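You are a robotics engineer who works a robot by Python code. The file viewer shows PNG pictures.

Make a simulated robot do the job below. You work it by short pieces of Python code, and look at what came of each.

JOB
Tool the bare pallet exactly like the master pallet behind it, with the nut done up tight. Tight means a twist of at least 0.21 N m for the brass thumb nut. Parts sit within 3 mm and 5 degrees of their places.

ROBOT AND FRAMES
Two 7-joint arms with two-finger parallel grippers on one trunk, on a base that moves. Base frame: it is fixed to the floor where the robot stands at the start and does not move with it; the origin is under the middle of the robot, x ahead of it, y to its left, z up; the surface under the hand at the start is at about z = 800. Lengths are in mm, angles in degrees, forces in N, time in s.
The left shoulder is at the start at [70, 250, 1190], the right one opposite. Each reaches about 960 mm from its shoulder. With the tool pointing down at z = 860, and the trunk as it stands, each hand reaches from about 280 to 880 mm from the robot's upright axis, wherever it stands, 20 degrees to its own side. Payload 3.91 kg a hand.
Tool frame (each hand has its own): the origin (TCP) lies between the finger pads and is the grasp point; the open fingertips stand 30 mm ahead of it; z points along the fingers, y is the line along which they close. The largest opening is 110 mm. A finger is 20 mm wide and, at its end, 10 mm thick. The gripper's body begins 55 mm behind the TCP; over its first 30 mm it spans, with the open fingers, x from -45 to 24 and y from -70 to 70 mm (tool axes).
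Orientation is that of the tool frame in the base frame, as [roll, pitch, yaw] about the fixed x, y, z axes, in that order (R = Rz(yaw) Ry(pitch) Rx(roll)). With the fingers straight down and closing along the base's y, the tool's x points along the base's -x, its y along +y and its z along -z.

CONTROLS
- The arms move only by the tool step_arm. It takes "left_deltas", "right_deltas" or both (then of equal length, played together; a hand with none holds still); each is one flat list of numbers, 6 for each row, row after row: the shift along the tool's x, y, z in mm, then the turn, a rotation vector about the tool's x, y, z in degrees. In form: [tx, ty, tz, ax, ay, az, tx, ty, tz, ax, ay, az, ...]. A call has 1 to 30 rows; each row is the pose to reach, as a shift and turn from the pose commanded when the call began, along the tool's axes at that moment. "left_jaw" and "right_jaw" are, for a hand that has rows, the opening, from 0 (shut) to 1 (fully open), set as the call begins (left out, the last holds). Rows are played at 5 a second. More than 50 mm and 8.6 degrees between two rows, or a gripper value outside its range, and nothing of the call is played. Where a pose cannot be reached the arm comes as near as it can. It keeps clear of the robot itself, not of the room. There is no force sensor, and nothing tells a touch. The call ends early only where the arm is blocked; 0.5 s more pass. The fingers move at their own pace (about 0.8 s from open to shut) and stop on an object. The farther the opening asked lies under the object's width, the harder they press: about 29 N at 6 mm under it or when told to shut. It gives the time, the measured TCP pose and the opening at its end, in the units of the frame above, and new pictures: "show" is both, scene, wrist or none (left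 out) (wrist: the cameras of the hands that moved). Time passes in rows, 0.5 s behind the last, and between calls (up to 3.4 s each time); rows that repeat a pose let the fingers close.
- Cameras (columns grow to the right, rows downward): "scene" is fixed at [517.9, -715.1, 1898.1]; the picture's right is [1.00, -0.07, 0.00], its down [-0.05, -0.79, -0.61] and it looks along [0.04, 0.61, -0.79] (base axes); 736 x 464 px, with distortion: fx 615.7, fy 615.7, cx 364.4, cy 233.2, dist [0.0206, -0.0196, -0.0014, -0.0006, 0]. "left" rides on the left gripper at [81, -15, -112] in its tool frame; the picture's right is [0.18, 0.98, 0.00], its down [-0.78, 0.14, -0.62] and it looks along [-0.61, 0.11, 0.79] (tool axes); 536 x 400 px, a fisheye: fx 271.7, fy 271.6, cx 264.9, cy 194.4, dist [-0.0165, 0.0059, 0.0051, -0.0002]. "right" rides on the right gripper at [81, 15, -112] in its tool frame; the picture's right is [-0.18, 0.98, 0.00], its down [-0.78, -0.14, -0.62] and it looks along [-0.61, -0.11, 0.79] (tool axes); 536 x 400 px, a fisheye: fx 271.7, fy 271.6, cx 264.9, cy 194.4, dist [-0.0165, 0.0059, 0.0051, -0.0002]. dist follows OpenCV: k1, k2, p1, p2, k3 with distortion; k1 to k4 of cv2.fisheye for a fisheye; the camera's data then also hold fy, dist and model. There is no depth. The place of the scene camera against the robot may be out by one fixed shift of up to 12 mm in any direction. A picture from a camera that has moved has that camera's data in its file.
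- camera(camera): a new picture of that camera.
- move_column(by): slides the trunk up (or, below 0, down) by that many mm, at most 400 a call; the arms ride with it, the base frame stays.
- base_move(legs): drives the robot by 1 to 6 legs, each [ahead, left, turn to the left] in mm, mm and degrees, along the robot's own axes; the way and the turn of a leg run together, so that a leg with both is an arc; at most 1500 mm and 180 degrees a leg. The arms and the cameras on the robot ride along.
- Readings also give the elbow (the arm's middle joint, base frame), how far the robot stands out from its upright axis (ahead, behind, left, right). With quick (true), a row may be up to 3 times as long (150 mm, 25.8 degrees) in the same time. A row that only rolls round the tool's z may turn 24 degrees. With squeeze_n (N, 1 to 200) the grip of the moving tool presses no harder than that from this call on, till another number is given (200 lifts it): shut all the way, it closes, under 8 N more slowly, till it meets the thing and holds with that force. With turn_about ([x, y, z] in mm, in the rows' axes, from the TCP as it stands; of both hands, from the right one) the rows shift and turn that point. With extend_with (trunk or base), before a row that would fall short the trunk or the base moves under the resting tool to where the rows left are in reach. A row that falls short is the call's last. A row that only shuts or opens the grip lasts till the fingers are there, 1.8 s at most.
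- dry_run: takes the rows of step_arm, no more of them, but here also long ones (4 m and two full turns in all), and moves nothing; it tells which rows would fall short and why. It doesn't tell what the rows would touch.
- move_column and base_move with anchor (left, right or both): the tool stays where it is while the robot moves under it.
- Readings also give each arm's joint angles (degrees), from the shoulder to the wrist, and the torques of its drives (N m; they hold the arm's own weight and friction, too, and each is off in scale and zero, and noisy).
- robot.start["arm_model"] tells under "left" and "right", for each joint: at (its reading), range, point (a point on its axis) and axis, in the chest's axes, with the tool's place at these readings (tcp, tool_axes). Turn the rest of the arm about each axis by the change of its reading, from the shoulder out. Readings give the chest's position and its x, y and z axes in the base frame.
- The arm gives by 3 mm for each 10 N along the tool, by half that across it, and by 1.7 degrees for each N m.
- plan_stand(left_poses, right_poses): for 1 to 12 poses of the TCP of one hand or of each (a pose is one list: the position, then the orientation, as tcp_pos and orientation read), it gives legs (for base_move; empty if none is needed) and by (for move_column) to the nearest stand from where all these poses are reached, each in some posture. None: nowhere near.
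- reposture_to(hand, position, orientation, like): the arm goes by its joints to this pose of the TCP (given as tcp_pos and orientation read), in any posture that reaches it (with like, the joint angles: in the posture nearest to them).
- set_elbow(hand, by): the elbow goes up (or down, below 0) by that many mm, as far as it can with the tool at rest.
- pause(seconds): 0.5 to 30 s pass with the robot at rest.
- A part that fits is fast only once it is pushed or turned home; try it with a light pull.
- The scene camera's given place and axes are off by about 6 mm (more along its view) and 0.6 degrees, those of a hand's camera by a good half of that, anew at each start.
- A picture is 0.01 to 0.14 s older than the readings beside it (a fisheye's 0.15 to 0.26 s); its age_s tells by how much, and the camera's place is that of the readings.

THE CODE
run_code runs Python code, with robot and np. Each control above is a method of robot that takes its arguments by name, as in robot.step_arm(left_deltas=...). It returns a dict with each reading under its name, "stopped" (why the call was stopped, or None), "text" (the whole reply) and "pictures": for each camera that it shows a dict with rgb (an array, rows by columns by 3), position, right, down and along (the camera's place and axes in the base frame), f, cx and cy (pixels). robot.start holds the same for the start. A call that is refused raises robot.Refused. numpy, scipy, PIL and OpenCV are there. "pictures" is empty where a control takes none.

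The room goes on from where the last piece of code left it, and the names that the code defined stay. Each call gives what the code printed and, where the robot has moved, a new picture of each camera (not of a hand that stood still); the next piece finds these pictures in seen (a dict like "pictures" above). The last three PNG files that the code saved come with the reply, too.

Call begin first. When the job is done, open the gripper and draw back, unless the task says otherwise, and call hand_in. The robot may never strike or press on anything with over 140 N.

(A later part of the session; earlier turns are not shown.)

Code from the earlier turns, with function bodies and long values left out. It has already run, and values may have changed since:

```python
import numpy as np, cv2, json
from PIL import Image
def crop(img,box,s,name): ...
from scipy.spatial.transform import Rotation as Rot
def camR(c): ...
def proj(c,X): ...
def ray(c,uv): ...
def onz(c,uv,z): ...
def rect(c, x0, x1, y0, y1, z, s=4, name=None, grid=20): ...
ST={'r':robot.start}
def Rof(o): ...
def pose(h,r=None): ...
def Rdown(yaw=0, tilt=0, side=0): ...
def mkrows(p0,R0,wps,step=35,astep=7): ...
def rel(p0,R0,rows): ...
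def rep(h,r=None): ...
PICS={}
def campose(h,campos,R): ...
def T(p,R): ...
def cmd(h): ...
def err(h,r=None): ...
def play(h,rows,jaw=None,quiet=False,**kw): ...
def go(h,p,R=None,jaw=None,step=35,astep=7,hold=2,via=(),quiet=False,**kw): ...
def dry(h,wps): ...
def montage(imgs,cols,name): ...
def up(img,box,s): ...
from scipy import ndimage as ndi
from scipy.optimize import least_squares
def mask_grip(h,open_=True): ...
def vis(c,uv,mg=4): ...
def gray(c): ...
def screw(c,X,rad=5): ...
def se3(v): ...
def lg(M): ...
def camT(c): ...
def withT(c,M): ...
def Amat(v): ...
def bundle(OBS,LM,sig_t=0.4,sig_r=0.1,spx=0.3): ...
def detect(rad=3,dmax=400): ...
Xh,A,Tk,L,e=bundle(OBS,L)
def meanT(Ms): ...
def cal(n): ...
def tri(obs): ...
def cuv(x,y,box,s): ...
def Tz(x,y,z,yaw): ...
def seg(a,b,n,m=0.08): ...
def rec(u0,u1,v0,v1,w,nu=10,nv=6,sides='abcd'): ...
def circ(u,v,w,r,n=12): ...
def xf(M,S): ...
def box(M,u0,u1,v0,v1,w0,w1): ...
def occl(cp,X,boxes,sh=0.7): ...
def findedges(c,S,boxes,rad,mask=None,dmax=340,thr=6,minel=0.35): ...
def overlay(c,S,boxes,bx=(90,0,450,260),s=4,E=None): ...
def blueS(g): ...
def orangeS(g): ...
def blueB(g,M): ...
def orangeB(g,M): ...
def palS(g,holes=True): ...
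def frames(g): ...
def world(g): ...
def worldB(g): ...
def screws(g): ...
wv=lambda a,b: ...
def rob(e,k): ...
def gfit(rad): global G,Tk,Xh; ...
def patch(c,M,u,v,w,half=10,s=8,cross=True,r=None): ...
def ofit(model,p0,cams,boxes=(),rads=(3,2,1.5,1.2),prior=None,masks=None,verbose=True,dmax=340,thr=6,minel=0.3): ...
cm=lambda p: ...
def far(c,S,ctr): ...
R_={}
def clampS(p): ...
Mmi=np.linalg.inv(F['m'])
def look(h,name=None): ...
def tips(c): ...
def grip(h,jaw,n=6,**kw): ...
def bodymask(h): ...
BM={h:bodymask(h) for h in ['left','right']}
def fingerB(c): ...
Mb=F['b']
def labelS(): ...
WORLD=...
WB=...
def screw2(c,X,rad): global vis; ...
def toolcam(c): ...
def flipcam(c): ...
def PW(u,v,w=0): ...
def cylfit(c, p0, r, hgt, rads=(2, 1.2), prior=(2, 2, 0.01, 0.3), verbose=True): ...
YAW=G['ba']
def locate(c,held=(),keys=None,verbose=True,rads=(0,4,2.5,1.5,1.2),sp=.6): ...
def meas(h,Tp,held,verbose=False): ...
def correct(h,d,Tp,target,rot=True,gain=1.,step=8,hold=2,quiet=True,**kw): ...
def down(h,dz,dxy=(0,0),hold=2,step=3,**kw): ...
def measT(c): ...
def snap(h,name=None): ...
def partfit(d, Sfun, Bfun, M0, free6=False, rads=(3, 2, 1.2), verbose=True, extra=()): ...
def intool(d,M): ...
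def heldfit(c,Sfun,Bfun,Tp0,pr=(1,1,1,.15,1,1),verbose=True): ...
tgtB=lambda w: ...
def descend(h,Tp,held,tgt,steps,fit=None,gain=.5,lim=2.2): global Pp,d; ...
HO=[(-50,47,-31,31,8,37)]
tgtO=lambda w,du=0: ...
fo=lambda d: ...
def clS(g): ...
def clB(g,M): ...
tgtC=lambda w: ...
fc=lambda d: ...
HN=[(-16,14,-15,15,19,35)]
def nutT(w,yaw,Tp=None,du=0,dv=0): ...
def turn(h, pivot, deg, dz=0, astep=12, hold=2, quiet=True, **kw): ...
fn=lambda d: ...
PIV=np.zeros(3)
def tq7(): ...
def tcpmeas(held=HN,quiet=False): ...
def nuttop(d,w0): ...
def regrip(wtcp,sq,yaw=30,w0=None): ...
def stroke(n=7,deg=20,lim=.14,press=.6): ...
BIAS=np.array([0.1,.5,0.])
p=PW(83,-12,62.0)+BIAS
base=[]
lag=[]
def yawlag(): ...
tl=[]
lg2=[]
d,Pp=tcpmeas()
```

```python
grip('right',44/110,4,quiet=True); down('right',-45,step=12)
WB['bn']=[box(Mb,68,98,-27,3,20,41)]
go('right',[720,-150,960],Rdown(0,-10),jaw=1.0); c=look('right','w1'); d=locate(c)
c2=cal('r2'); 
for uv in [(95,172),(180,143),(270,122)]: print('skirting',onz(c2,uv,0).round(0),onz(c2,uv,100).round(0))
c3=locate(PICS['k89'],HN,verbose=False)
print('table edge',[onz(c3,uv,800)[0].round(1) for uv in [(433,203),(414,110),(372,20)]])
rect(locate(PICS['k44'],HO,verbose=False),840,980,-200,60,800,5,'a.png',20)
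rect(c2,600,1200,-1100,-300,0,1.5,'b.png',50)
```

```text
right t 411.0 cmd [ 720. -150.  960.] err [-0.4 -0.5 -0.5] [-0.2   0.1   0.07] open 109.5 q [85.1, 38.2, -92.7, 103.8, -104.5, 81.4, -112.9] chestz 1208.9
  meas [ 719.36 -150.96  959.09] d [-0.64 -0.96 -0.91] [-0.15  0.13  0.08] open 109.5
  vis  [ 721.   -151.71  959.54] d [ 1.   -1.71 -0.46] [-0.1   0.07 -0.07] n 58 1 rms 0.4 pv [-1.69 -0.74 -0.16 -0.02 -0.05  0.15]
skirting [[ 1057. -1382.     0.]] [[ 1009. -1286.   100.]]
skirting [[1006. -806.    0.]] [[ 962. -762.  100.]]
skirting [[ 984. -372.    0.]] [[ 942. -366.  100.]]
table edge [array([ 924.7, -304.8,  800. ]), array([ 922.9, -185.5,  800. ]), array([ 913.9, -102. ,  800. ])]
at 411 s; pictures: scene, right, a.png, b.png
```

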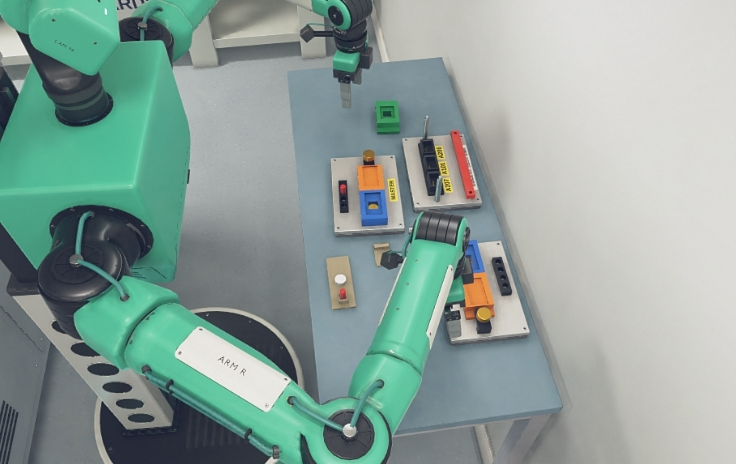

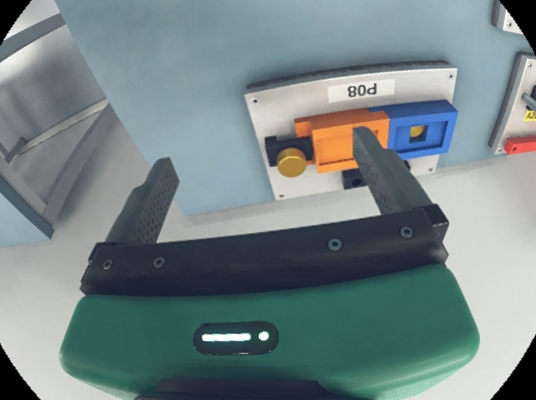

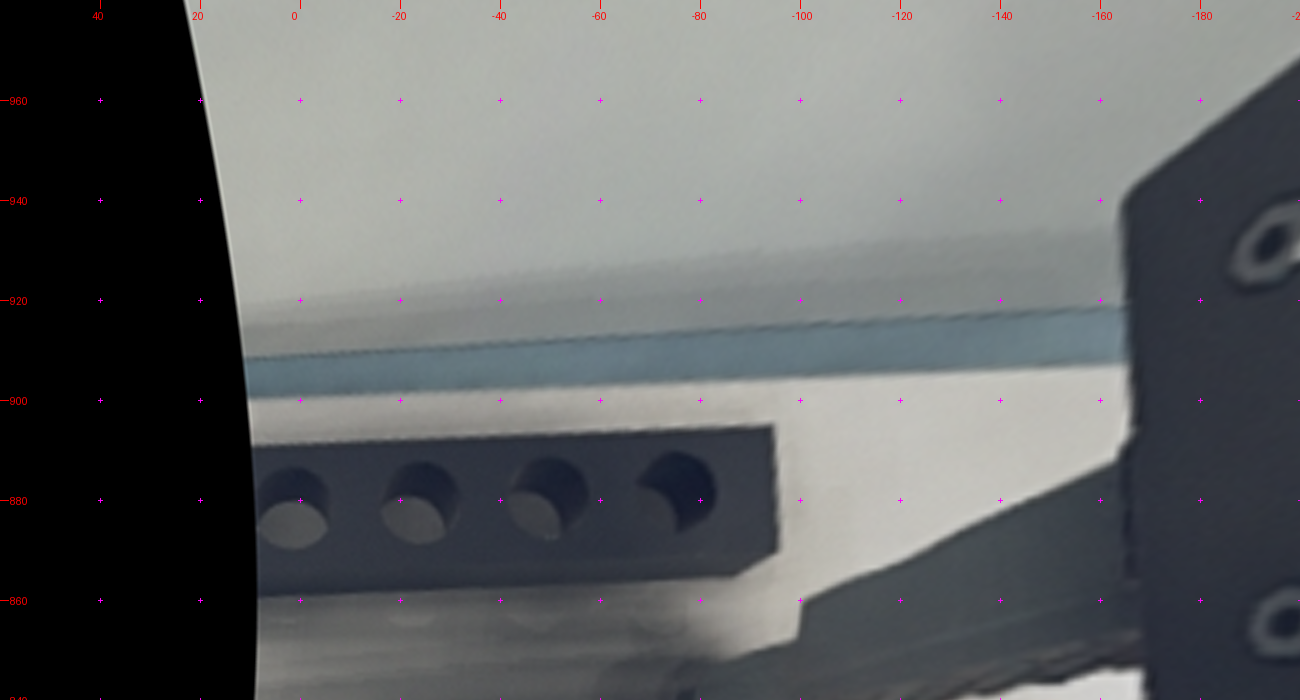

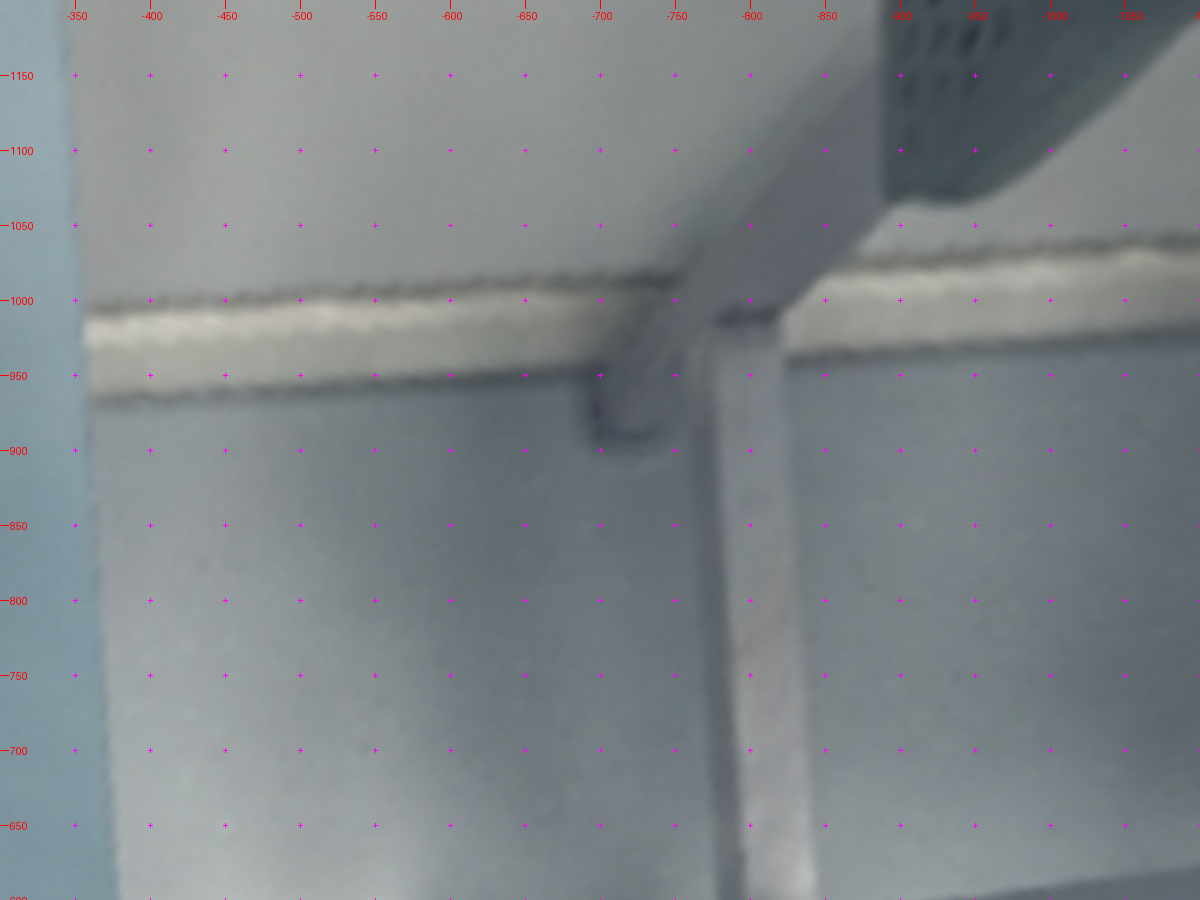

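```python
pg=R_['peg']; YP=2.35
vv=[('p1',[560,-50,900],Rdown(YP,15)),('p2',[530,-46,885],Rdown(-80,0)),('p3',[522,-46,885],Rdown(YP,-20))]
dry('right',[(p,R) for n,p,R in vv])
ds=[]
for n,p,R in vv:
    go('right',p,R,jaw=50/110,via=[([560,-60,940],Rdown(YP,5))] if n=='p1' else []); c=snap('right',n); ds.append(locate(c))
ds+=[cal('c1'),cal('c4')]
pp,E=ofit(cm,pg,ds,masks=[BM['right']]*5,rads=(2,1.5,1.2))
S=np.vstack([circ(pp[0],pp[1],z,5.8,16) for z in (pp[2],819)])
tl=[]
for d in ds[:3]:
    u=proj(d,[pp[0],pp[1],830])[0].astype(int); tl.append(overlay(d,S,[],(u[0]-35,u[1]-35,u[0]+35,u[1]+35),7))
montage(tl,3,'a.png')
```

```text
every row is in reach
right t 413.2 cmd [560. -50. 900.] err [-0.8 -2.2 -1.8] [ 0.19  0.11 -0.1 ] open 50.0 q [77.5, 27.1, -95.0, 109.6, -89.4, 85.9, -99.8] chestz 1209.2
  vis  [559.25 -51.26 898.27] d [-0.75 -1.26 -1.73] [ 0.18  0.03 -0.09] n 91 1 rms 0.16 pv [ 0.04  0.2   0.45  0.01 -0.02 -0.01]
right t 416.0 cmd [530. -46. 885.] err [ 0.5  1.  -1.1] [ 0.02 -0.1  -0.2 ] open 50.0 q [73.7, 27.5, -95.6, 121.1, -109.5, 86.4, -4.7] chestz 1209.1
  vis  [529.06 -44.75 883.42] d [-0.94  1.25 -1.58] [-0.01 -0.1  -0.11] n 43 1 rms 0.37 pv [ 1.47 -1.18  0.46  0.05 -0.   -0.1 ]
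right t 419.1 cmd [522. -46. 885.] err [ 1.  -1.  -0.2] [-0.    0.1   0.15] open 50.0 q [86.8, 22.7, -113.5, 130.6, -128.3, 80.7, -66.8] chestz 1204.0
  vis  [523.34 -47.51 883.97] d [ 1.34 -1.51 -1.03] [ 0.17  0.07 -0.04] n 69 1 rms 0.28 pv [-0.02 -0.52  0.89 -0.02 -0.01  0.21]
[530.53 -46.56 841.61   5.41] sd [0.06 0.05 0.09 0.03] n [24, 23, 26, 28, 26] rms 0.32
at 419 s; pictures: scene, right, a.png
```

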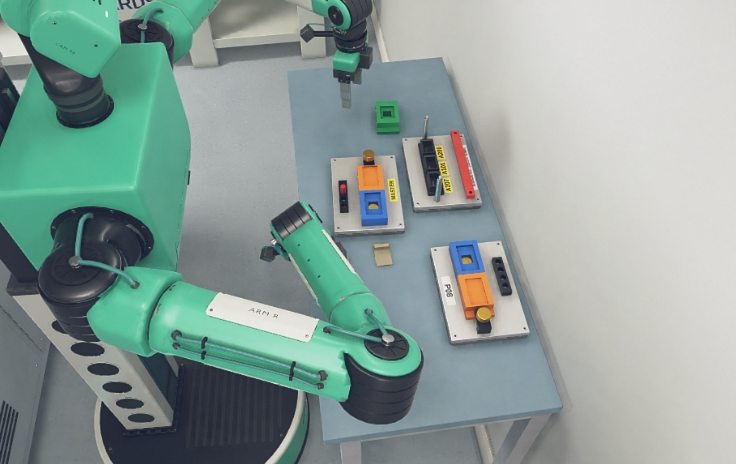

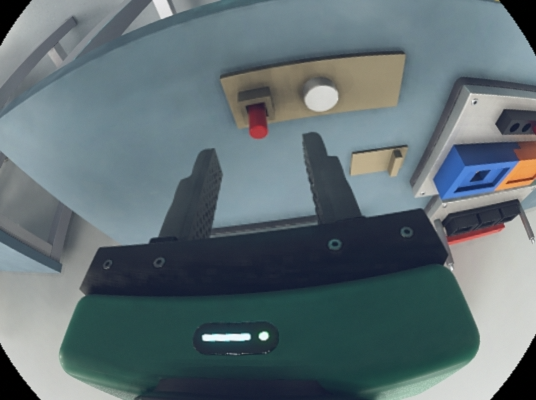

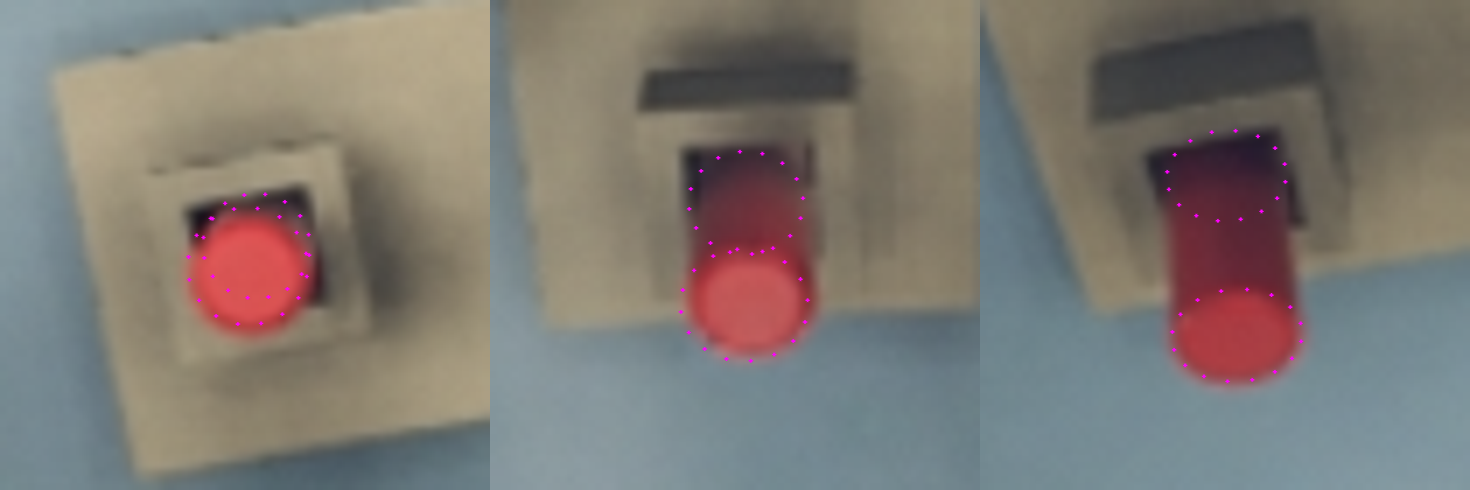

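```python
from scipy.spatial import ConvexHull
def pegpts(M,r=6,L=35,ch=1.):
    a=np.arange(72)*2*np.pi/72; X=[np.c_[rr*np.cos(a),rr*np.sin(a),np.full(72,z),np.ones(72)] for rr,z in((r-ch,0),(r,-ch),(r,-L+ch),(r-ch,-L))]
    return (np.vstack(X)@M.T)[:,:3]
def red(c):
    x=c['rgb'].astype(np.float32); return x[...,0]-.5*(x[...,1]+x[...,2])
def pegfit(cams,M0,r=6,L=35,prior=(2,2,2,.01,.01,.01,.01),keep=None,rads=(2.5,1.5,1.2),verbose=True):
    p=np.zeros(7); prior=np.array(prior,float)
    MM=lambda p:M0@se3(np.r_[p[:5],0])
    for rad in rads:
        O=[]
        for c in cams:
            X=pegpts(MM(p),r+p[5],L+p[6]); uv=proj(c,X); hv=ConvexHull(uv).vertices; Rm=red(c)
            I=[];J=[];Tt=[];U=[];N=[]
            for a,b in zip(hv,np.roll(hv,-1)):
                ln=np.linalg.norm(uv[b]-uv[a]); t=(uv[b]-uv[a])/ln; nr=np.array([t[1],-t[0]])
                for f in ((np.arange(int(ln))+.5)/int(ln) if ln>2 else [.5]):
                    Xw=X[a]*(1-f)+X[b]*f
                    if keep is not None and not keep(c,Xw): continue
                    q=proj(c,Xw)[0]; s=np.arange(-rad-1.5,rad+1.51,.25); pq=(q+s[:,None]*nr).astype(np.float32)
                    pr=cv2.remap(Rm,pq[None,:,0],pq[None,:,1],cv2.INTER_CUBIC)[0]; g=-ndi.gaussian_filter1d(pr,2,order=1)*4; g[np.abs(s)>rad]=0; j=g.argmax()
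                    if g[j]<7 or abs(s[j])>=rad: continue
                    off=s[j]+.25*(g[j-1]-g[j+1])/(2*(g[j-1]-2*g[j]+g[j+1])-1e-9)
                    I.append(a);J.append(b);Tt.append(f);U.append(q+off*nr);N.append(nr)
            O.append((np.array(I,int),np.array(J,int),np.array(Tt)[:,None],np.array(U),np.array(N)))
        def res(q):
            X=pegpts(MM(q),r+q[5],L+q[6]); out=[q/prior]
            for c,(I,J,Tt,U,N) in zip(cams,O):
                if len(I): out.append(rob(((proj(c,X[I]*(1-Tt)+X[J]*Tt)-U)*N).sum(1),.4 if rad<2 else 1)/.5)
            return np.concatenate(out)
        s=least_squares(res,p); p=s.x
    if verbose: print('   peg',MM(p)[:3,3].round(2),'tilt',p[3:5].round(2),'r',round(r+p[5],2),'L',round(L+p[6],2),'n',[len(o[0]) for o in O],'rms',round(.5*np.sqrt((s.fun[7:]**2).mean()),2),'sd',np.sqrt(np.diag(np.linalg.inv(s.jac.T@s.jac))).round(2))
    return MM(p),O
Mp,O=pegfit(ds,Tz(531,-46.6,841.3,0),prior=(2,2,2,.01,.01,.3,.01),keep=lambda c,X:X[2]>826)
Mm_,O=pegfit([cal(n) for n in ['m1','m2','m3','m4','m5']],Tz(547.9,224.6,857,0),prior=(2,2,2,.01,.01,.3,.01),keep=lambda c,X:X[2]>842); print(Mmi@Mm_[:,3])
R=Rdown(YP,-20); PT=np.array([-2.5,0,17.]); tg=Mp[:3,3]-R@PT; print(tg)
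go('right',tg+[-.8,1.2,9],R,jaw=34/110,step=8)
c=snap('right','p4'); d=locate(c); M1,O=pegfit([d],Mp,prior=(2,2,.01,.01,.01,.01,.01),keep=lambda c,X:X[2]>826)
print('in tool',np.linalg.inv(d['T'])@M1[:,3])
```

```text
peg [531.43 -46.68 841.65] tilt [-0.  0.] r 5.84 L 35.0 n [46, 56, 67, 46, 67] rms 0.23 sd [0.05 0.03 0.1  0.01 0.01 0.03 0.01]
   peg [547.96 224.46 857.75] tilt [ 0. -0.] r 5.81 L 35.0 n [47, 67, 46, 56, 46] rms 0.21 sd [0.04 0.04 0.11 0.01 0.01 0.04 0.01]
[-9.98901451 53.93659825 35.24704133  1.        ]
[523.27568051 -47.01275236 856.77330569]
right t 420.2 cmd [522.5 -45.8 865.8] err [-0.4 -1.1 -1. ] [-0.01  0.2   0.15] open 33.9 q [84.8, 22.3, -115.0, 129.2, -130.7, 79.9, -66.5] chestz 1204.0
  vis  [521.94 -46.66 865.22] d [-0.53 -0.85 -0.55] [0.03 0.12 0.17] n 56 0 rms 0.23 pv [-0.13 -0.17 -0.61 -0.03 -0.04  0.02]
   peg [531.   -46.59 841.65] tilt [-0. -0.] r 6.0 L 35.0 n [62] rms 0.29 sd [0.11 0.08 0.01 0.01 0.01 0.01 0.01]
in tool [-0.49859818 -0.33594668 25.2423904   1.        ]
at 420 s; pictures: scene, right
```

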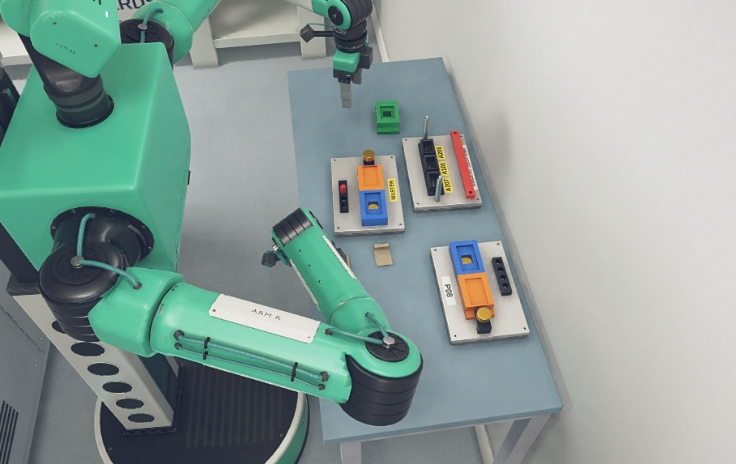

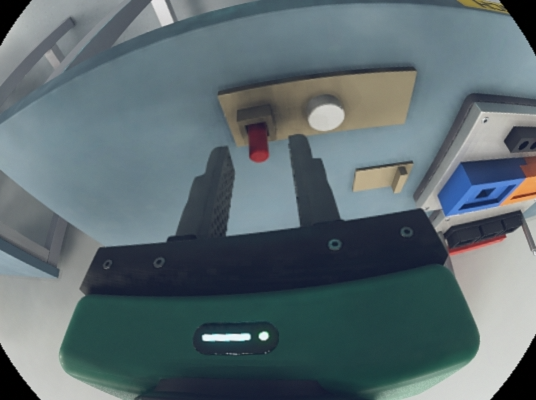

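```python
go('right',cmd('right')[0]+[.8,-.2,-8.3],step=4)
c=snap('right','p5'); d=locate(c); M1,O=pegfit([d],Mp,r=5.83,prior=(2,2,.01,.01,.01,.01,.01),keep=lambda c,X:X[2]>826)
print('in tool',np.linalg.inv(d['T'])@M1[:,3])
grip('right',0,7,squeeze_n=18)
c=snap('right','p6'); d=locate(c,[(-8,22,-7,7,14,55)]); M1,O=pegfit([d],Mp,r=5.83,prior=(2,2,.01,.01,.01,.01,.01),keep=lambda c,X:X[2]>826)
TpTop=np.linalg.inv(d['T'])@M1; print('in tool',TpTop[:3,3])
down('right',-20,step=4); down('right',-50,step=12)
c=look('right','p7'); M2,O=pegfit([c],c['T']@TpTop,r=5.83,prior=(1,1,.01,2,2,.01,.01))
print('in tool',(np.linalg.inv(c['T'])@M2)[:3,3])
X=pegpts(M2,5.83)[::4]
Image.fromarray(overlay(c,np.c_[X,X*0],[],(220,100,300,190),10,E=O[0][3])).save('a.png')
```

```text
right t 421.3 cmd [523.3 -46.  857.5] err [-0.4 -0.4 -1.2] [-0.01  0.2   0.15] open 33.9 q [84.0, 22.1, -115.7, 128.4, -131.8, 79.5, -66.5] chestz 1204.0
  vis  [522.56 -46.12 857.05] d [-0.71 -0.1  -0.42] [0.01 0.19 0.13] n 43 0 rms 0.24 pv [-0.11  0.24 -0.62 -0.02 -0.03  0.02]
   peg [531.24 -46.79 841.65] tilt [-0. -0.] r 5.83 L 35.0 n [66] rms 0.15 sd [0.1  0.05 0.01 0.01 0.01 0.01 0.01]
in tool [-2.91109789 -1.05339358 17.41536991  1.        ]
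right t 423.7 cmd [523.3 -46.  857.5] err [-0.1 -0.2 -1. ] [-0.38 -0.02 -0.09] open 11.1 q [84.0, 21.9, -115.7, 128.3, -131.8, 79.8, -66.4] chestz 1204.0
  vis  [522.29 -46.51 857.01] d [-0.99 -0.49 -0.47] [-0.31 -0.04  0.  ] n 46 0 rms 0.25 pv [ 0.6  -0.23 -0.74 -0.03 -0.03 -0.01]
   peg [530.31 -47.02 841.65] tilt [ 0. -0.] r 5.83 L 35.0 n [40] rms 0.41 sd [0.16 0.13 0.01 0.01 0.01 0.01 0.01]
in tool [-2.245149   -0.7597335  17.16465453]
  meas [521.98 -45.53 926.39] d [-1.3   0.48 -1.08] [-0.24  0.09  0.15] open 11.1
   peg [530.   -44.7  911.02] tilt [-1.67 -2.77] r 5.83 L 35.0 n [116] rms 0.19 sd [0.14 0.1  0.01 0.24 0.34 0.01 0.01]
in tool [-2.33606463  0.53991594 17.19042966]
at 427 s; pictures: scene, right, a.png
```

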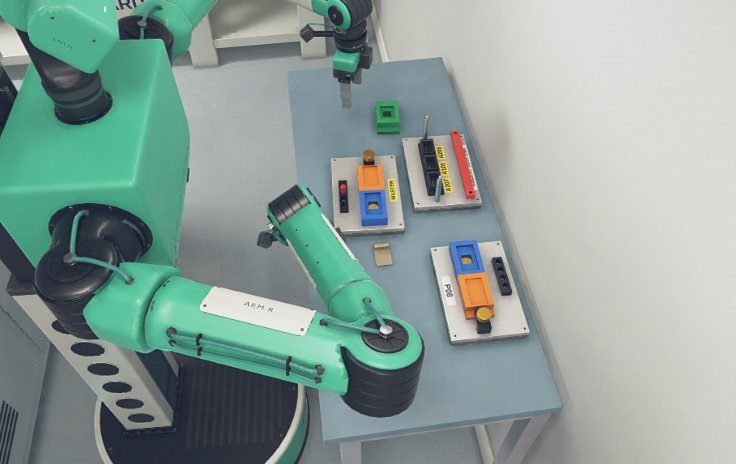

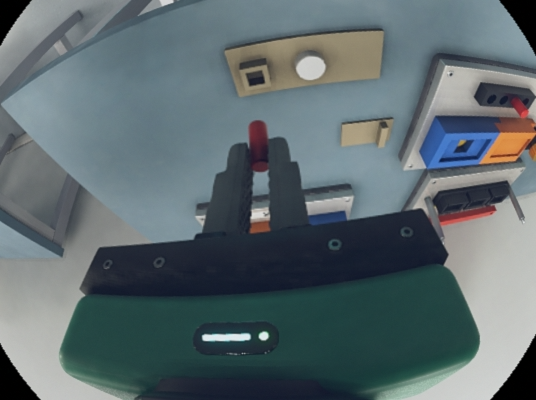

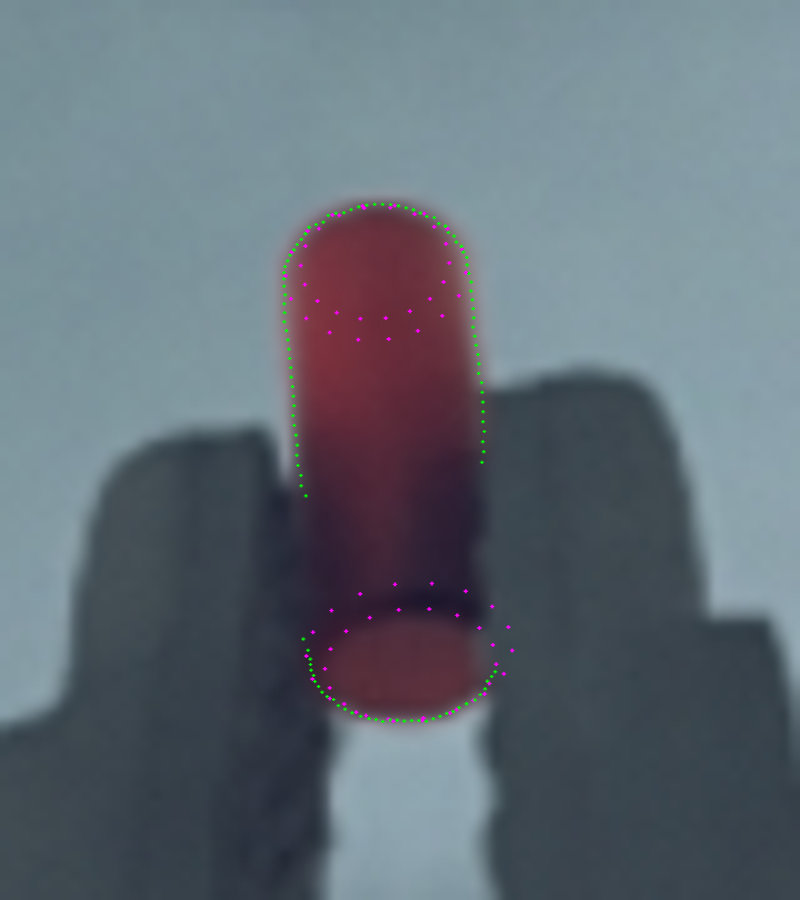

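```python
Rt=Rdown(0,-20)
def pegheld(c,verbose=True):
    M=T([0,0,0],Rt); d=withT(c,M@Xh['right']); d['T']=M
    top=Rt@np.array([-2.3,.1,17.2])
    Mx,O=pegfit([d],Tz(*top,0),r=5.83,prior=(1,1,.01,.3,2,.01,.01),keep=lambda c,X:(X[2]<top[2]-20) or (abs(X[1])<3.5),verbose=False)
    Tp=np.linalg.inv(M)@Mx@Tz(0,0,-35,0)
    if verbose: print('    peg top',(np.linalg.inv(M)@Mx)[:3,3].round(2),'bottom',Tp[:3,3].round(2),'tilt',lg(Mx)[3:5].round(2))
    return Tp
TpP=pegheld(PICS['p7'])
HP=[(-9,18,-7,7,14,53)]
tgtP=lambda w: Tz(-9.9,54,w,YP-YAW)
Tt=Mb@tgtP(27)@np.linalg.inv(TpP); print(Tt[:3,3],Rot.from_matrix(Tt[:3,:3]).as_euler('xyz',degrees=True))
wps=[([600,-45,945],Tt[:3,:3]),([820,-40,935],Tt[:3,:3]),(Tt[:3,3]+[0,0,25],Tt[:3,:3])]
dry('right',wps+[(Tt[:3,3]-[0,0,30],Tt[:3,:3])])
go('right',*wps[-1],via=wps[:-1],step=25)
go('right',Tt[:3,3],step=10)
d,Pp=meas('right',TpP,HP,True); pegheld(d)
X=pegpts(d['T']@TpP@Tz(0,0,35,0),5.83)[::6]
Image.fromarray(overlay(d,np.vstack([WORLD['b'],WORLD['bb'],WORLD['bo'],np.c_[X,X*0]]),[],(110,0,430,230),4,E=d['E'])).save('a.png')
```

```text
peg top [-2.4  -0.02 17.24] bottom [ 8.08 -0.21 50.63] tilt [-0.32 -2.59]
[858.42281379 -38.81593503 900.23109756] [ 179.66640219   17.40943797 -177.75700943]
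every row is in reach
right t 430.3 cmd [858.4 -38.8 925.2] err [-0.6 -0.4 -0.9] [-0.03 -0.09  0.05] open 11.0 q [87.9, 14.8, -103.0, 71.1, -103.0, 66.3, -121.0] chestz 1211.2
right t 431.4 cmd [858.4 -38.8 900.2] err [-0.4 -0.5 -1.5] [-0.03 -0.09  0.05] open 11.0 q [86.0, 14.3, -103.9, 70.0, -104.3, 64.5, -120.7] chestz 1212.1
  vis  [858.92 -39.46 898.05] d [ 0.49 -0.65 -2.18] [ 0.05 -0.19  0.07] n 122 2 rms 0.29 pv [-0.12 -0.49  0.33 -0.05 -0.12 -0.02]
  k146 part in pallet [-9.29 54.64 24.84] rot [ 0.19 -0.12 90.07] | tcp-cmd [ 0.49 -0.65 -2.18] open 11.0 tq [27.6, -0.67, 10.54, 1.49, -0.21, -0.2, -0.02]
    peg top [-3.23 -0.13 17.54] bottom [ 8.49 -0.2  50.52] tilt [-0.11 -0.43]
at 431 s; pictures: scene, right, a.png
```

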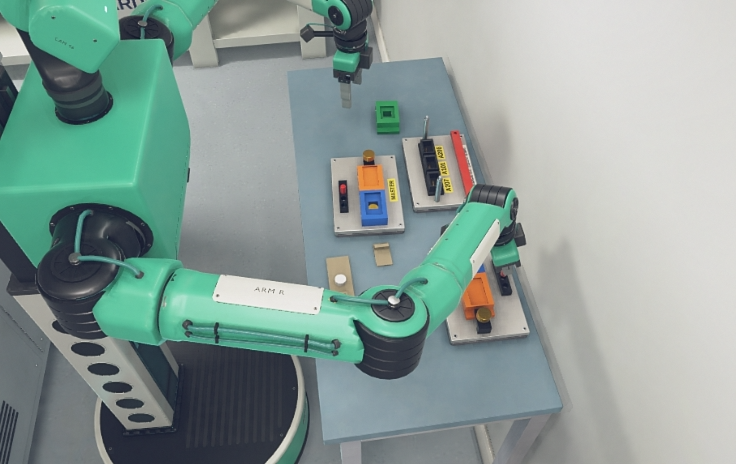

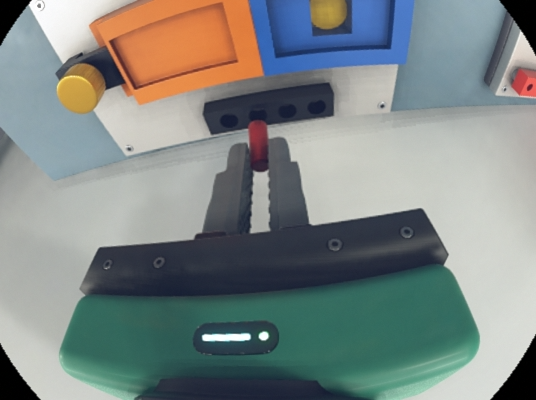

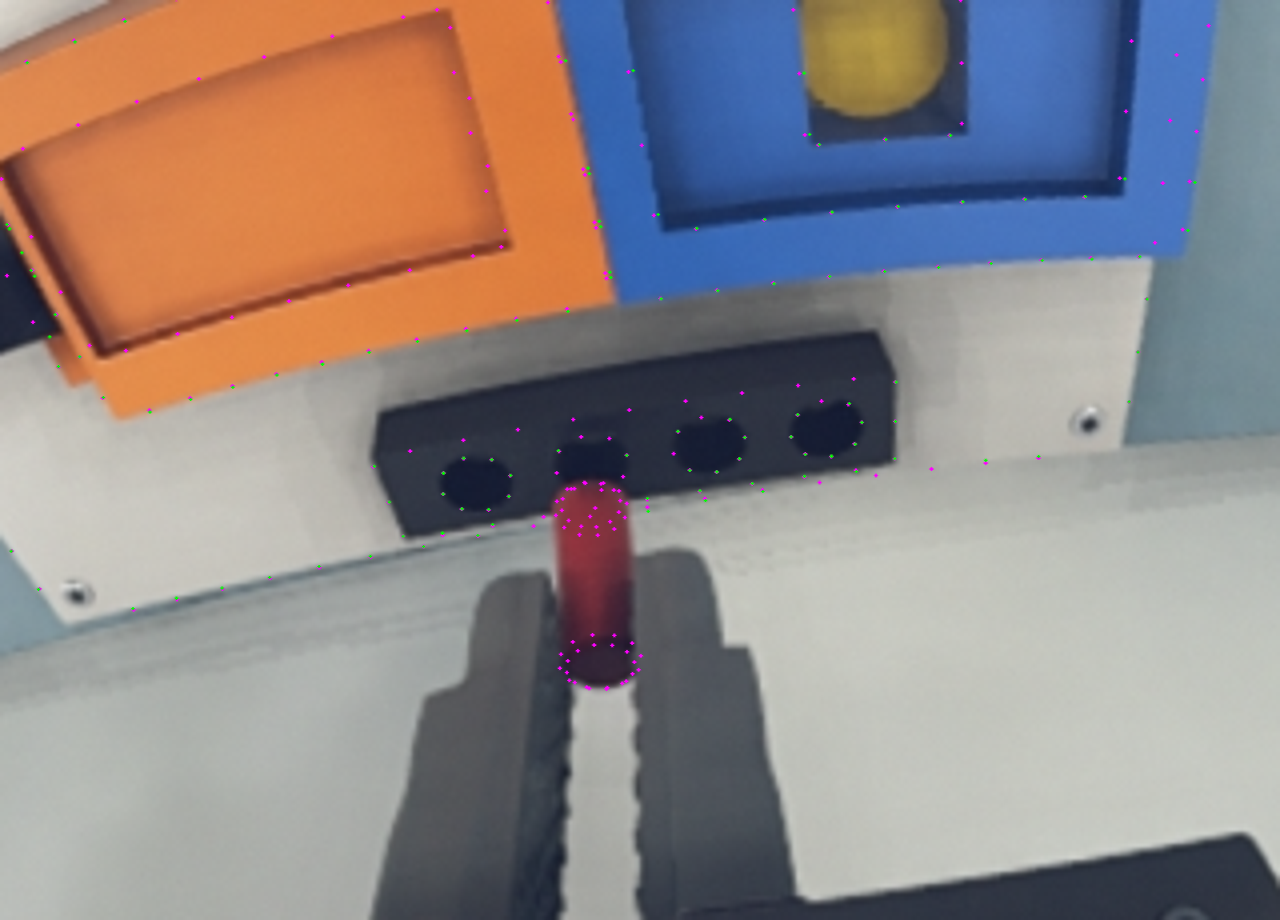

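```python
TpP[0,3]=8.25
for w in (20,17.5):
    correct('right',d,TpP,tgtP(w),rot=False,gain=.85); d,Pp=meas('right',TpP,HP)
descend('right',TpP,HP,tgtP(0)[:3,3],[1,1,1,1,1.2,1.5],pegheld,gain=.4,lim=2.)
Image.fromarray(up(d['rgb'],(205,90,315,190),8)).save('a.png')
```

```text
k147 part in pallet [-8.94 54.24 21.1 ] rot [ 0.28 -0.17 90.18] | tcp-cmd [ 0.62 -1.55 -1.81] open 11.0 tq [27.36, -0.64, 10.81, 1.61, -0.15, -0.17, -0.03]
  k148 part in pallet [-10.31  53.97  18.45] rot [ 0.29 -0.19 90.12] | tcp-cmd [ 0.52 -0.98 -1.4 ] open 11.0 tq [26.95, -1.45, 10.59, 1.1, -0.2, -0.27, -0.01]
  k149 part in pallet [-10.35  53.72  16.75] rot [ 0.26 -0.14 90.08] | tcp-cmd [ 0.29 -0.79 -2.1 ] open 11.0 tq [27.37, -1.2, 10.98, 1.15, -0.2, -0.22, -0.04]
    peg top [-3.04 -0.06 17.47] bottom [ 8.47 -0.12 50.52] tilt [-0.09 -0.8 ]
  k150 part in pallet [-10.32  53.77  15.67] rot [ 0.29 -0.14 90.1 ] | tcp-cmd [ 0.2  -0.66 -2.18] open 11.0 tq [27.51, -0.36, 10.97, 1.55, -0.1, -0.11, -0.09]
    peg top [-3.06 -0.12 17.48] bottom [ 8.38 -0.14 50.56] tilt [-0.02 -0.93]
  k151 part in pallet [-10.22  54.07  14.94] rot [ 0.29 -0.18 90.12] | tcp-cmd [ 0.38 -0.57 -1.91] open 11.0 tq [26.69, -1.26, 10.63, 1.29, -0.2, -0.23, -0.01]
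    peg top [-3.06 -0.12 17.47] bottom [ 8.32 -0.18 50.57] tilt [-0.09 -1.03]
  k152 part in pallet [-10.32  53.9   14.81] rot [ 0.25 -0.16 90.09] | tcp-cmd [ 0.27 -0.33 -1.04] open 11.0 tq [27.18, -1.05, 10.92, 1.06, -0.15, -0.14, -0.05]
    peg top [-3.   -0.09 17.45] bottom [ 8.37 -0.13 50.56] tilt [-0.07 -1.04]
  k153 part in pallet [-10.19  54.    13.67] rot [ 0.33 -0.13 90.13] | tcp-cmd [ 0.3  -0.36 -0.98] open 11.0 tq [27.22, -1.26, 10.99, 1.49, -0.21, -0.15, -0.02]
    peg top [-2.98 -0.09 17.45] bottom [ 8.31 -0.16 50.58] tilt [-0.1  -1.18]
  k154 part in pallet [-9.66 54.13 12.8 ] rot [ 0.5  -0.23 90.09] | tcp-cmd [ 0.3  -0.81 -0.37] open 11.0 tq [25.32, -0.62, 9.64, 1.03, -0.02, 0.22, -0.09]
    peg top [-3.12 -0.06 17.5 ] bottom [ 8.34 -0.11 50.57] tilt [-0.08 -0.88]
at 437 s; pictures: scene, right, a.png
```

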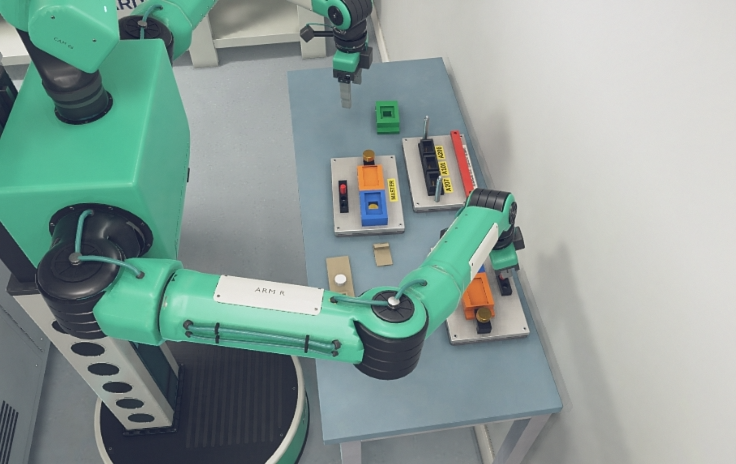

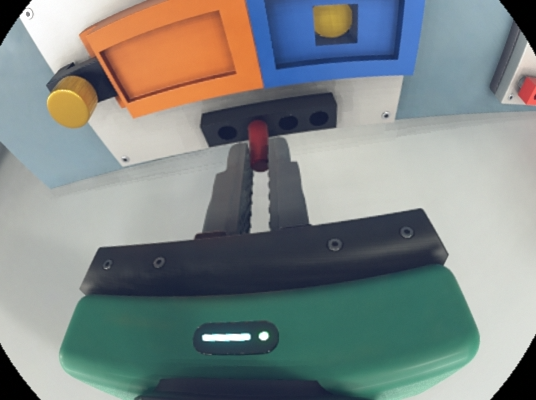

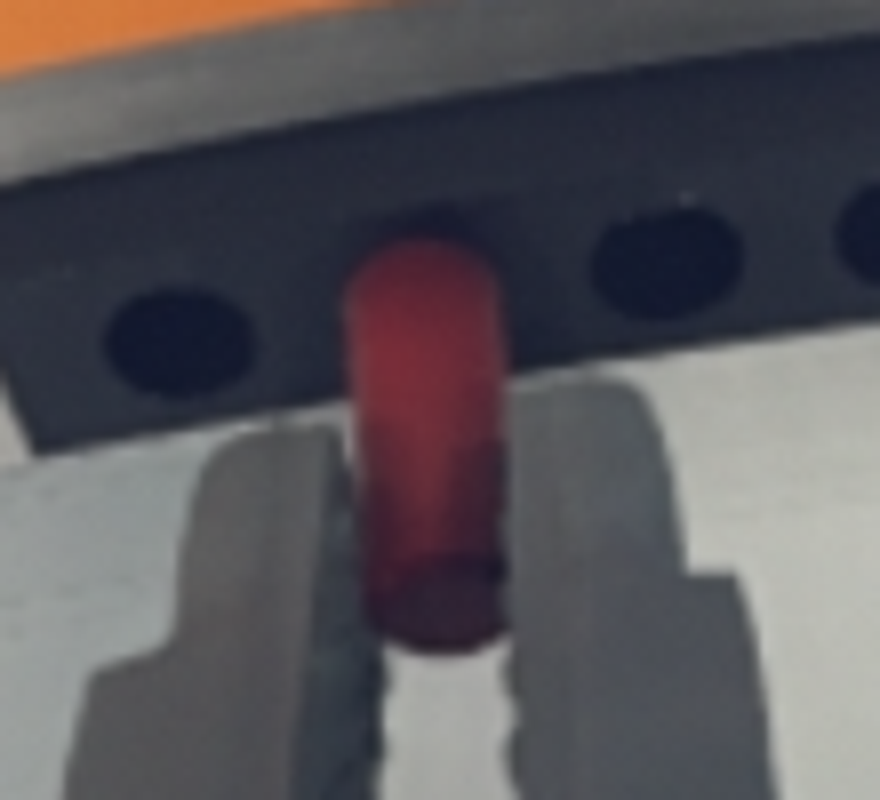

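```python
down('right',.5,(.6,0)); d,Pp=meas('right',TpP,HP)
descend('right',TpP,HP,tgtP(0)[:3,3]+[.3,.1,0],[1.2,1.2,1.5,1.5],pegheld,gain=.3,lim=2.)
```

```text
k155 part in pallet [-9.37 54.1  12.73] rot [ 0.56 -0.18 90.11] | tcp-cmd [ 0.25 -0.56  0.05] open 11.0 tq [24.45, 0.06, 8.81, 1.03, -0.07, 0.25, -0.09]
  k156 part in pallet [-9.27 54.06 12.74] rot [ 0.6  -0.19 90.12] | tcp-cmd [ 0.19 -0.75  1.26] open 11.0 tq [23.21, 0.04, 8.06, 0.96, 0.03, 0.38, -0.12]
    peg top [-2.96 -0.01 17.44] bottom [ 8.38 -0.04 50.55] tilt [-0.04 -1.11]
  k157 part in pallet [-9.55 53.87 13.13] rot [ 0.58 -0.25 90.07] | tcp-cmd [-0.04 -0.53  2.84] open 11.0 tq [22.18, -0.45, 7.36, 0.78, 0.02, 0.33, -0.05]
    peg top [-3.04 -0.   17.47] bottom [ 8.35 -0.03 50.56] tilt [-0.05 -1.  ]
stall, lag 2.8
at 439 s; pictures: scene
```

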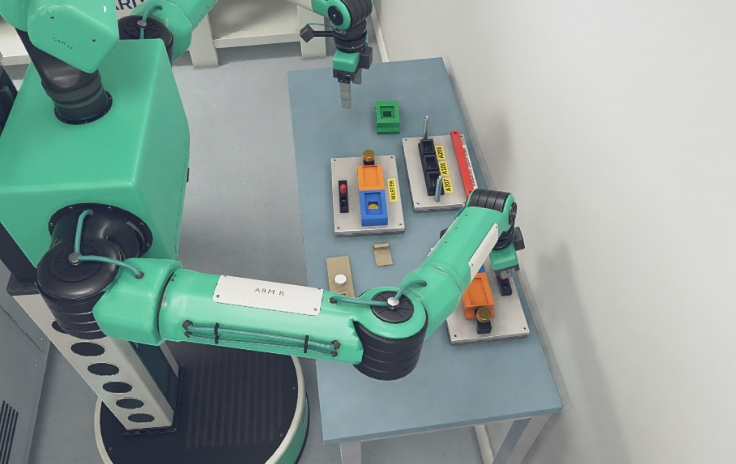

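```python
down('right',-3.2); d,Pp=meas('right',TpP,HP); dR=d
R=Rdown(-85,-25)
wps=[([640,300,1030],Rdown(-50)),([790,170,1020],Rdown(-85,-15)),([812,118,935],R)]
dry('left',wps)
go('left',*wps[-1],via=wps[:-1],step=25)
c=look('left','s1'); dL=locate(c)
X=pegpts(dR['T']@TpP@Tz(0,0,35,0),5.83)[::6]
u=proj(dL,PW(-10,54,20))[0].astype(int); print(u)
montage([overlay(dL,np.vstack([WORLD['b'],np.c_[X,X*0]]),[],(u[0]-30,u[1]-35,u[0]+30,u[1]+30),12),up(dL['rgb'],(u[0]-30,u[1]-35,u[0]+30,u[1]+30),12)],2,'a.png')
```

```text
k158 part in pallet [-9.46 53.95 13.11] rot [ 0.31 -0.24 90.09] | tcp-cmd [ 0.19 -0.47 -0.35] open 11.0 tq [24.54, -0.67, 9.06, 1.46, -0.11, -0.12, -0.03]
every row is in reach
left t 444.3 cmd [812. 118. 935.] err [ 0.7 -0.9 -0.8] [ 0.1   0.01 -0.3 ] open 74.3 q [68.7, 30.5, -69.7, 78.4, 86.8, -76.1, -42.8] chestz 1208.3
  meas [812.79 116.84 935.25] d [ 0.79 -1.16  0.25] [ 0.07  0.02 -0.25] open 74.3
  vis  [813.31 115.21 935.81] d [ 1.31 -2.79  0.81] [ 0.01  0.01 -0.23] n 89 3 rms 0.21 pv [-1.75  0.38  0.19 -0.01 -0.06 -0.01]
[282 186]
at 444 s; pictures: scene, left, a.png
```

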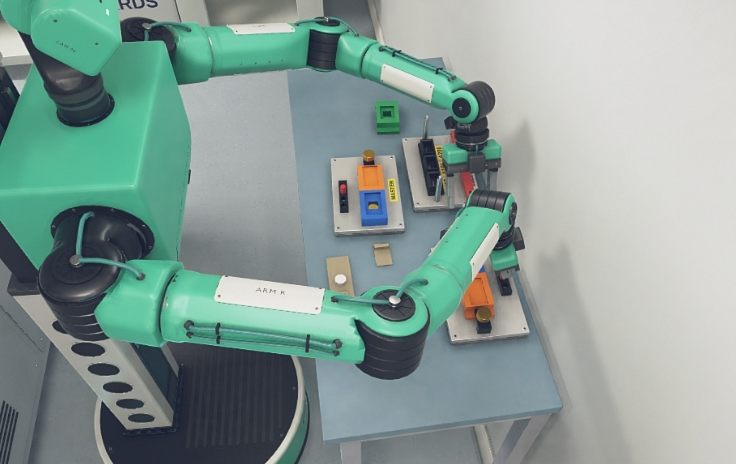

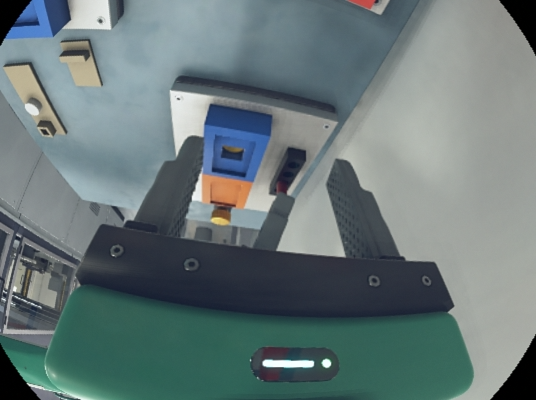

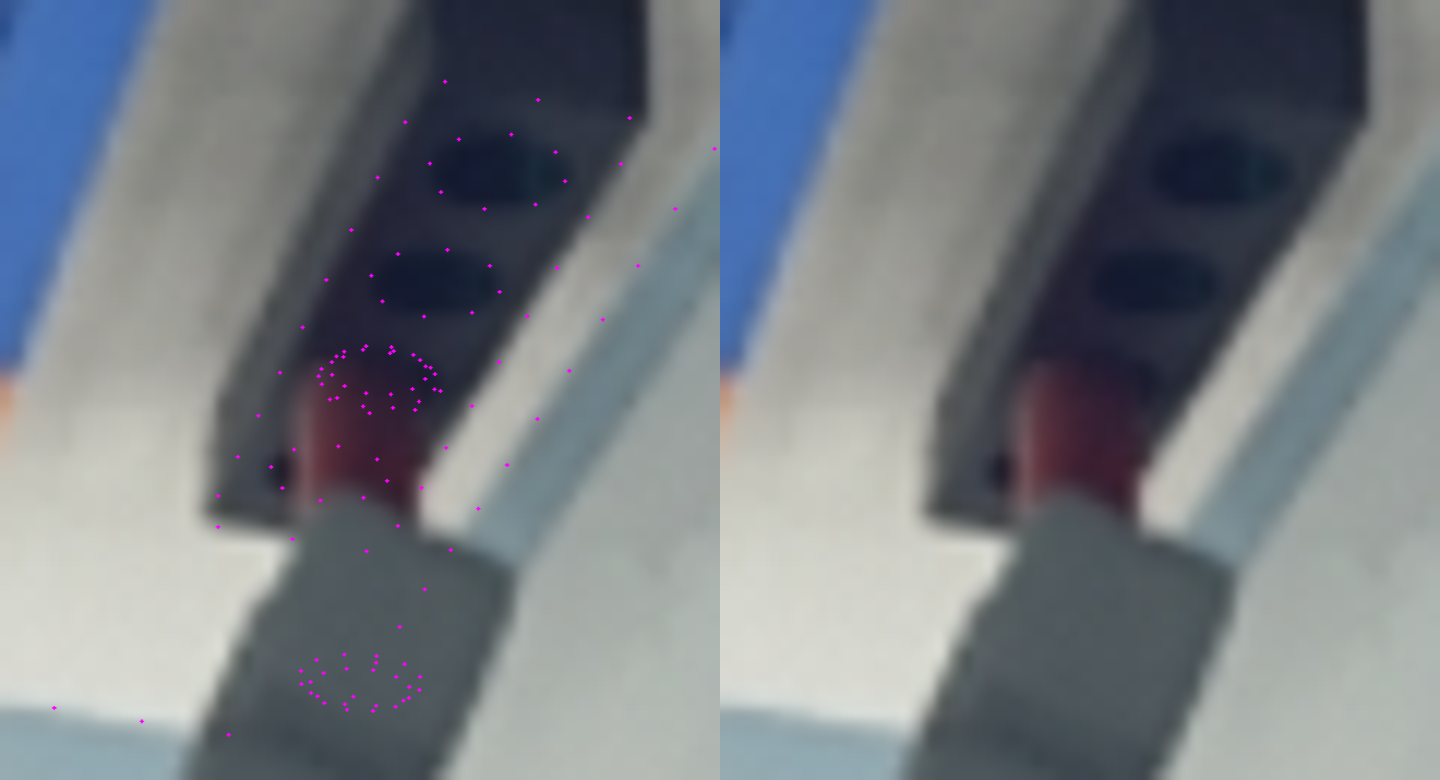

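```python
# move the assumed peg end along the right camera's ray by what the side view shows
v=TpP[:3,3]-Xh['right'][:3,3]; v/=np.linalg.norm(v); TpP[:3,3]-=v*1.35
down('right',-2.8); d,Pp=meas('right',TpP,HP)
correct('right',d,TpP,tgtP(16.3),rot=False,gain=.9); d,Pp=meas('right',TpP,HP)
e=tgtP(0)[:2,3]-Pp[:2,3]
if np.linalg.norm(e)>.35: correct('right',d,TpP,tgtP(16.0),rot=False,gain=.7); d,Pp=meas('right',TpP,HP)
c=snap('left','s2'); dL=locate(c)
X=pegpts(d['T']@TpP@Tz(0,0,35,0),5.83)[::6]
montage([overlay(dL,np.vstack([WORLD['b'],np.c_[X,X*0]]),[],(u[0]-30,u[1]-35,u[0]+30,u[1]+30),12),up(dL['rgb'],(u[0]-30,u[1]-35,u[0]+30,u[1]+30),12)],2,'a.png')
```

```text
k159 part in pallet [-8.23 52.91 14.62] rot [ 0.24 -0.13 90.08] | tcp-cmd [ 0.18 -1.85 -2.64] open 11.0 tq [27.5, -1.34, 10.81, 0.98, -0.21, -0.2, -0.04]
  k160 part in pallet [-10.44  53.27  17.22] rot [ 0.29 -0.12 90.11] | tcp-cmd [-0.48 -1.2  -1.56] open 11.0 tq [26.66, -0.74, 10.51, 0.89, -0.21, -0.24, -0.06]
  k161 part in pallet [-9.67 54.47 16.81] rot [ 0.25 -0.13 90.05] | tcp-cmd [ 0.23 -1.53 -1.11] open 11.0 tq [27.23, -1.52, 10.76, 1.32, -0.25, -0.21, 0.01]
  vis  [813.07 115.49 935.46] d [ 1.07 -2.51  0.46] [ 0.02  0.02 -0.24] n 89 3 rms 0.2 pv [-1.27  0.07  0.29  0.01 -0.06  0.  ]
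at 447 s; pictures: scene, a.png
```

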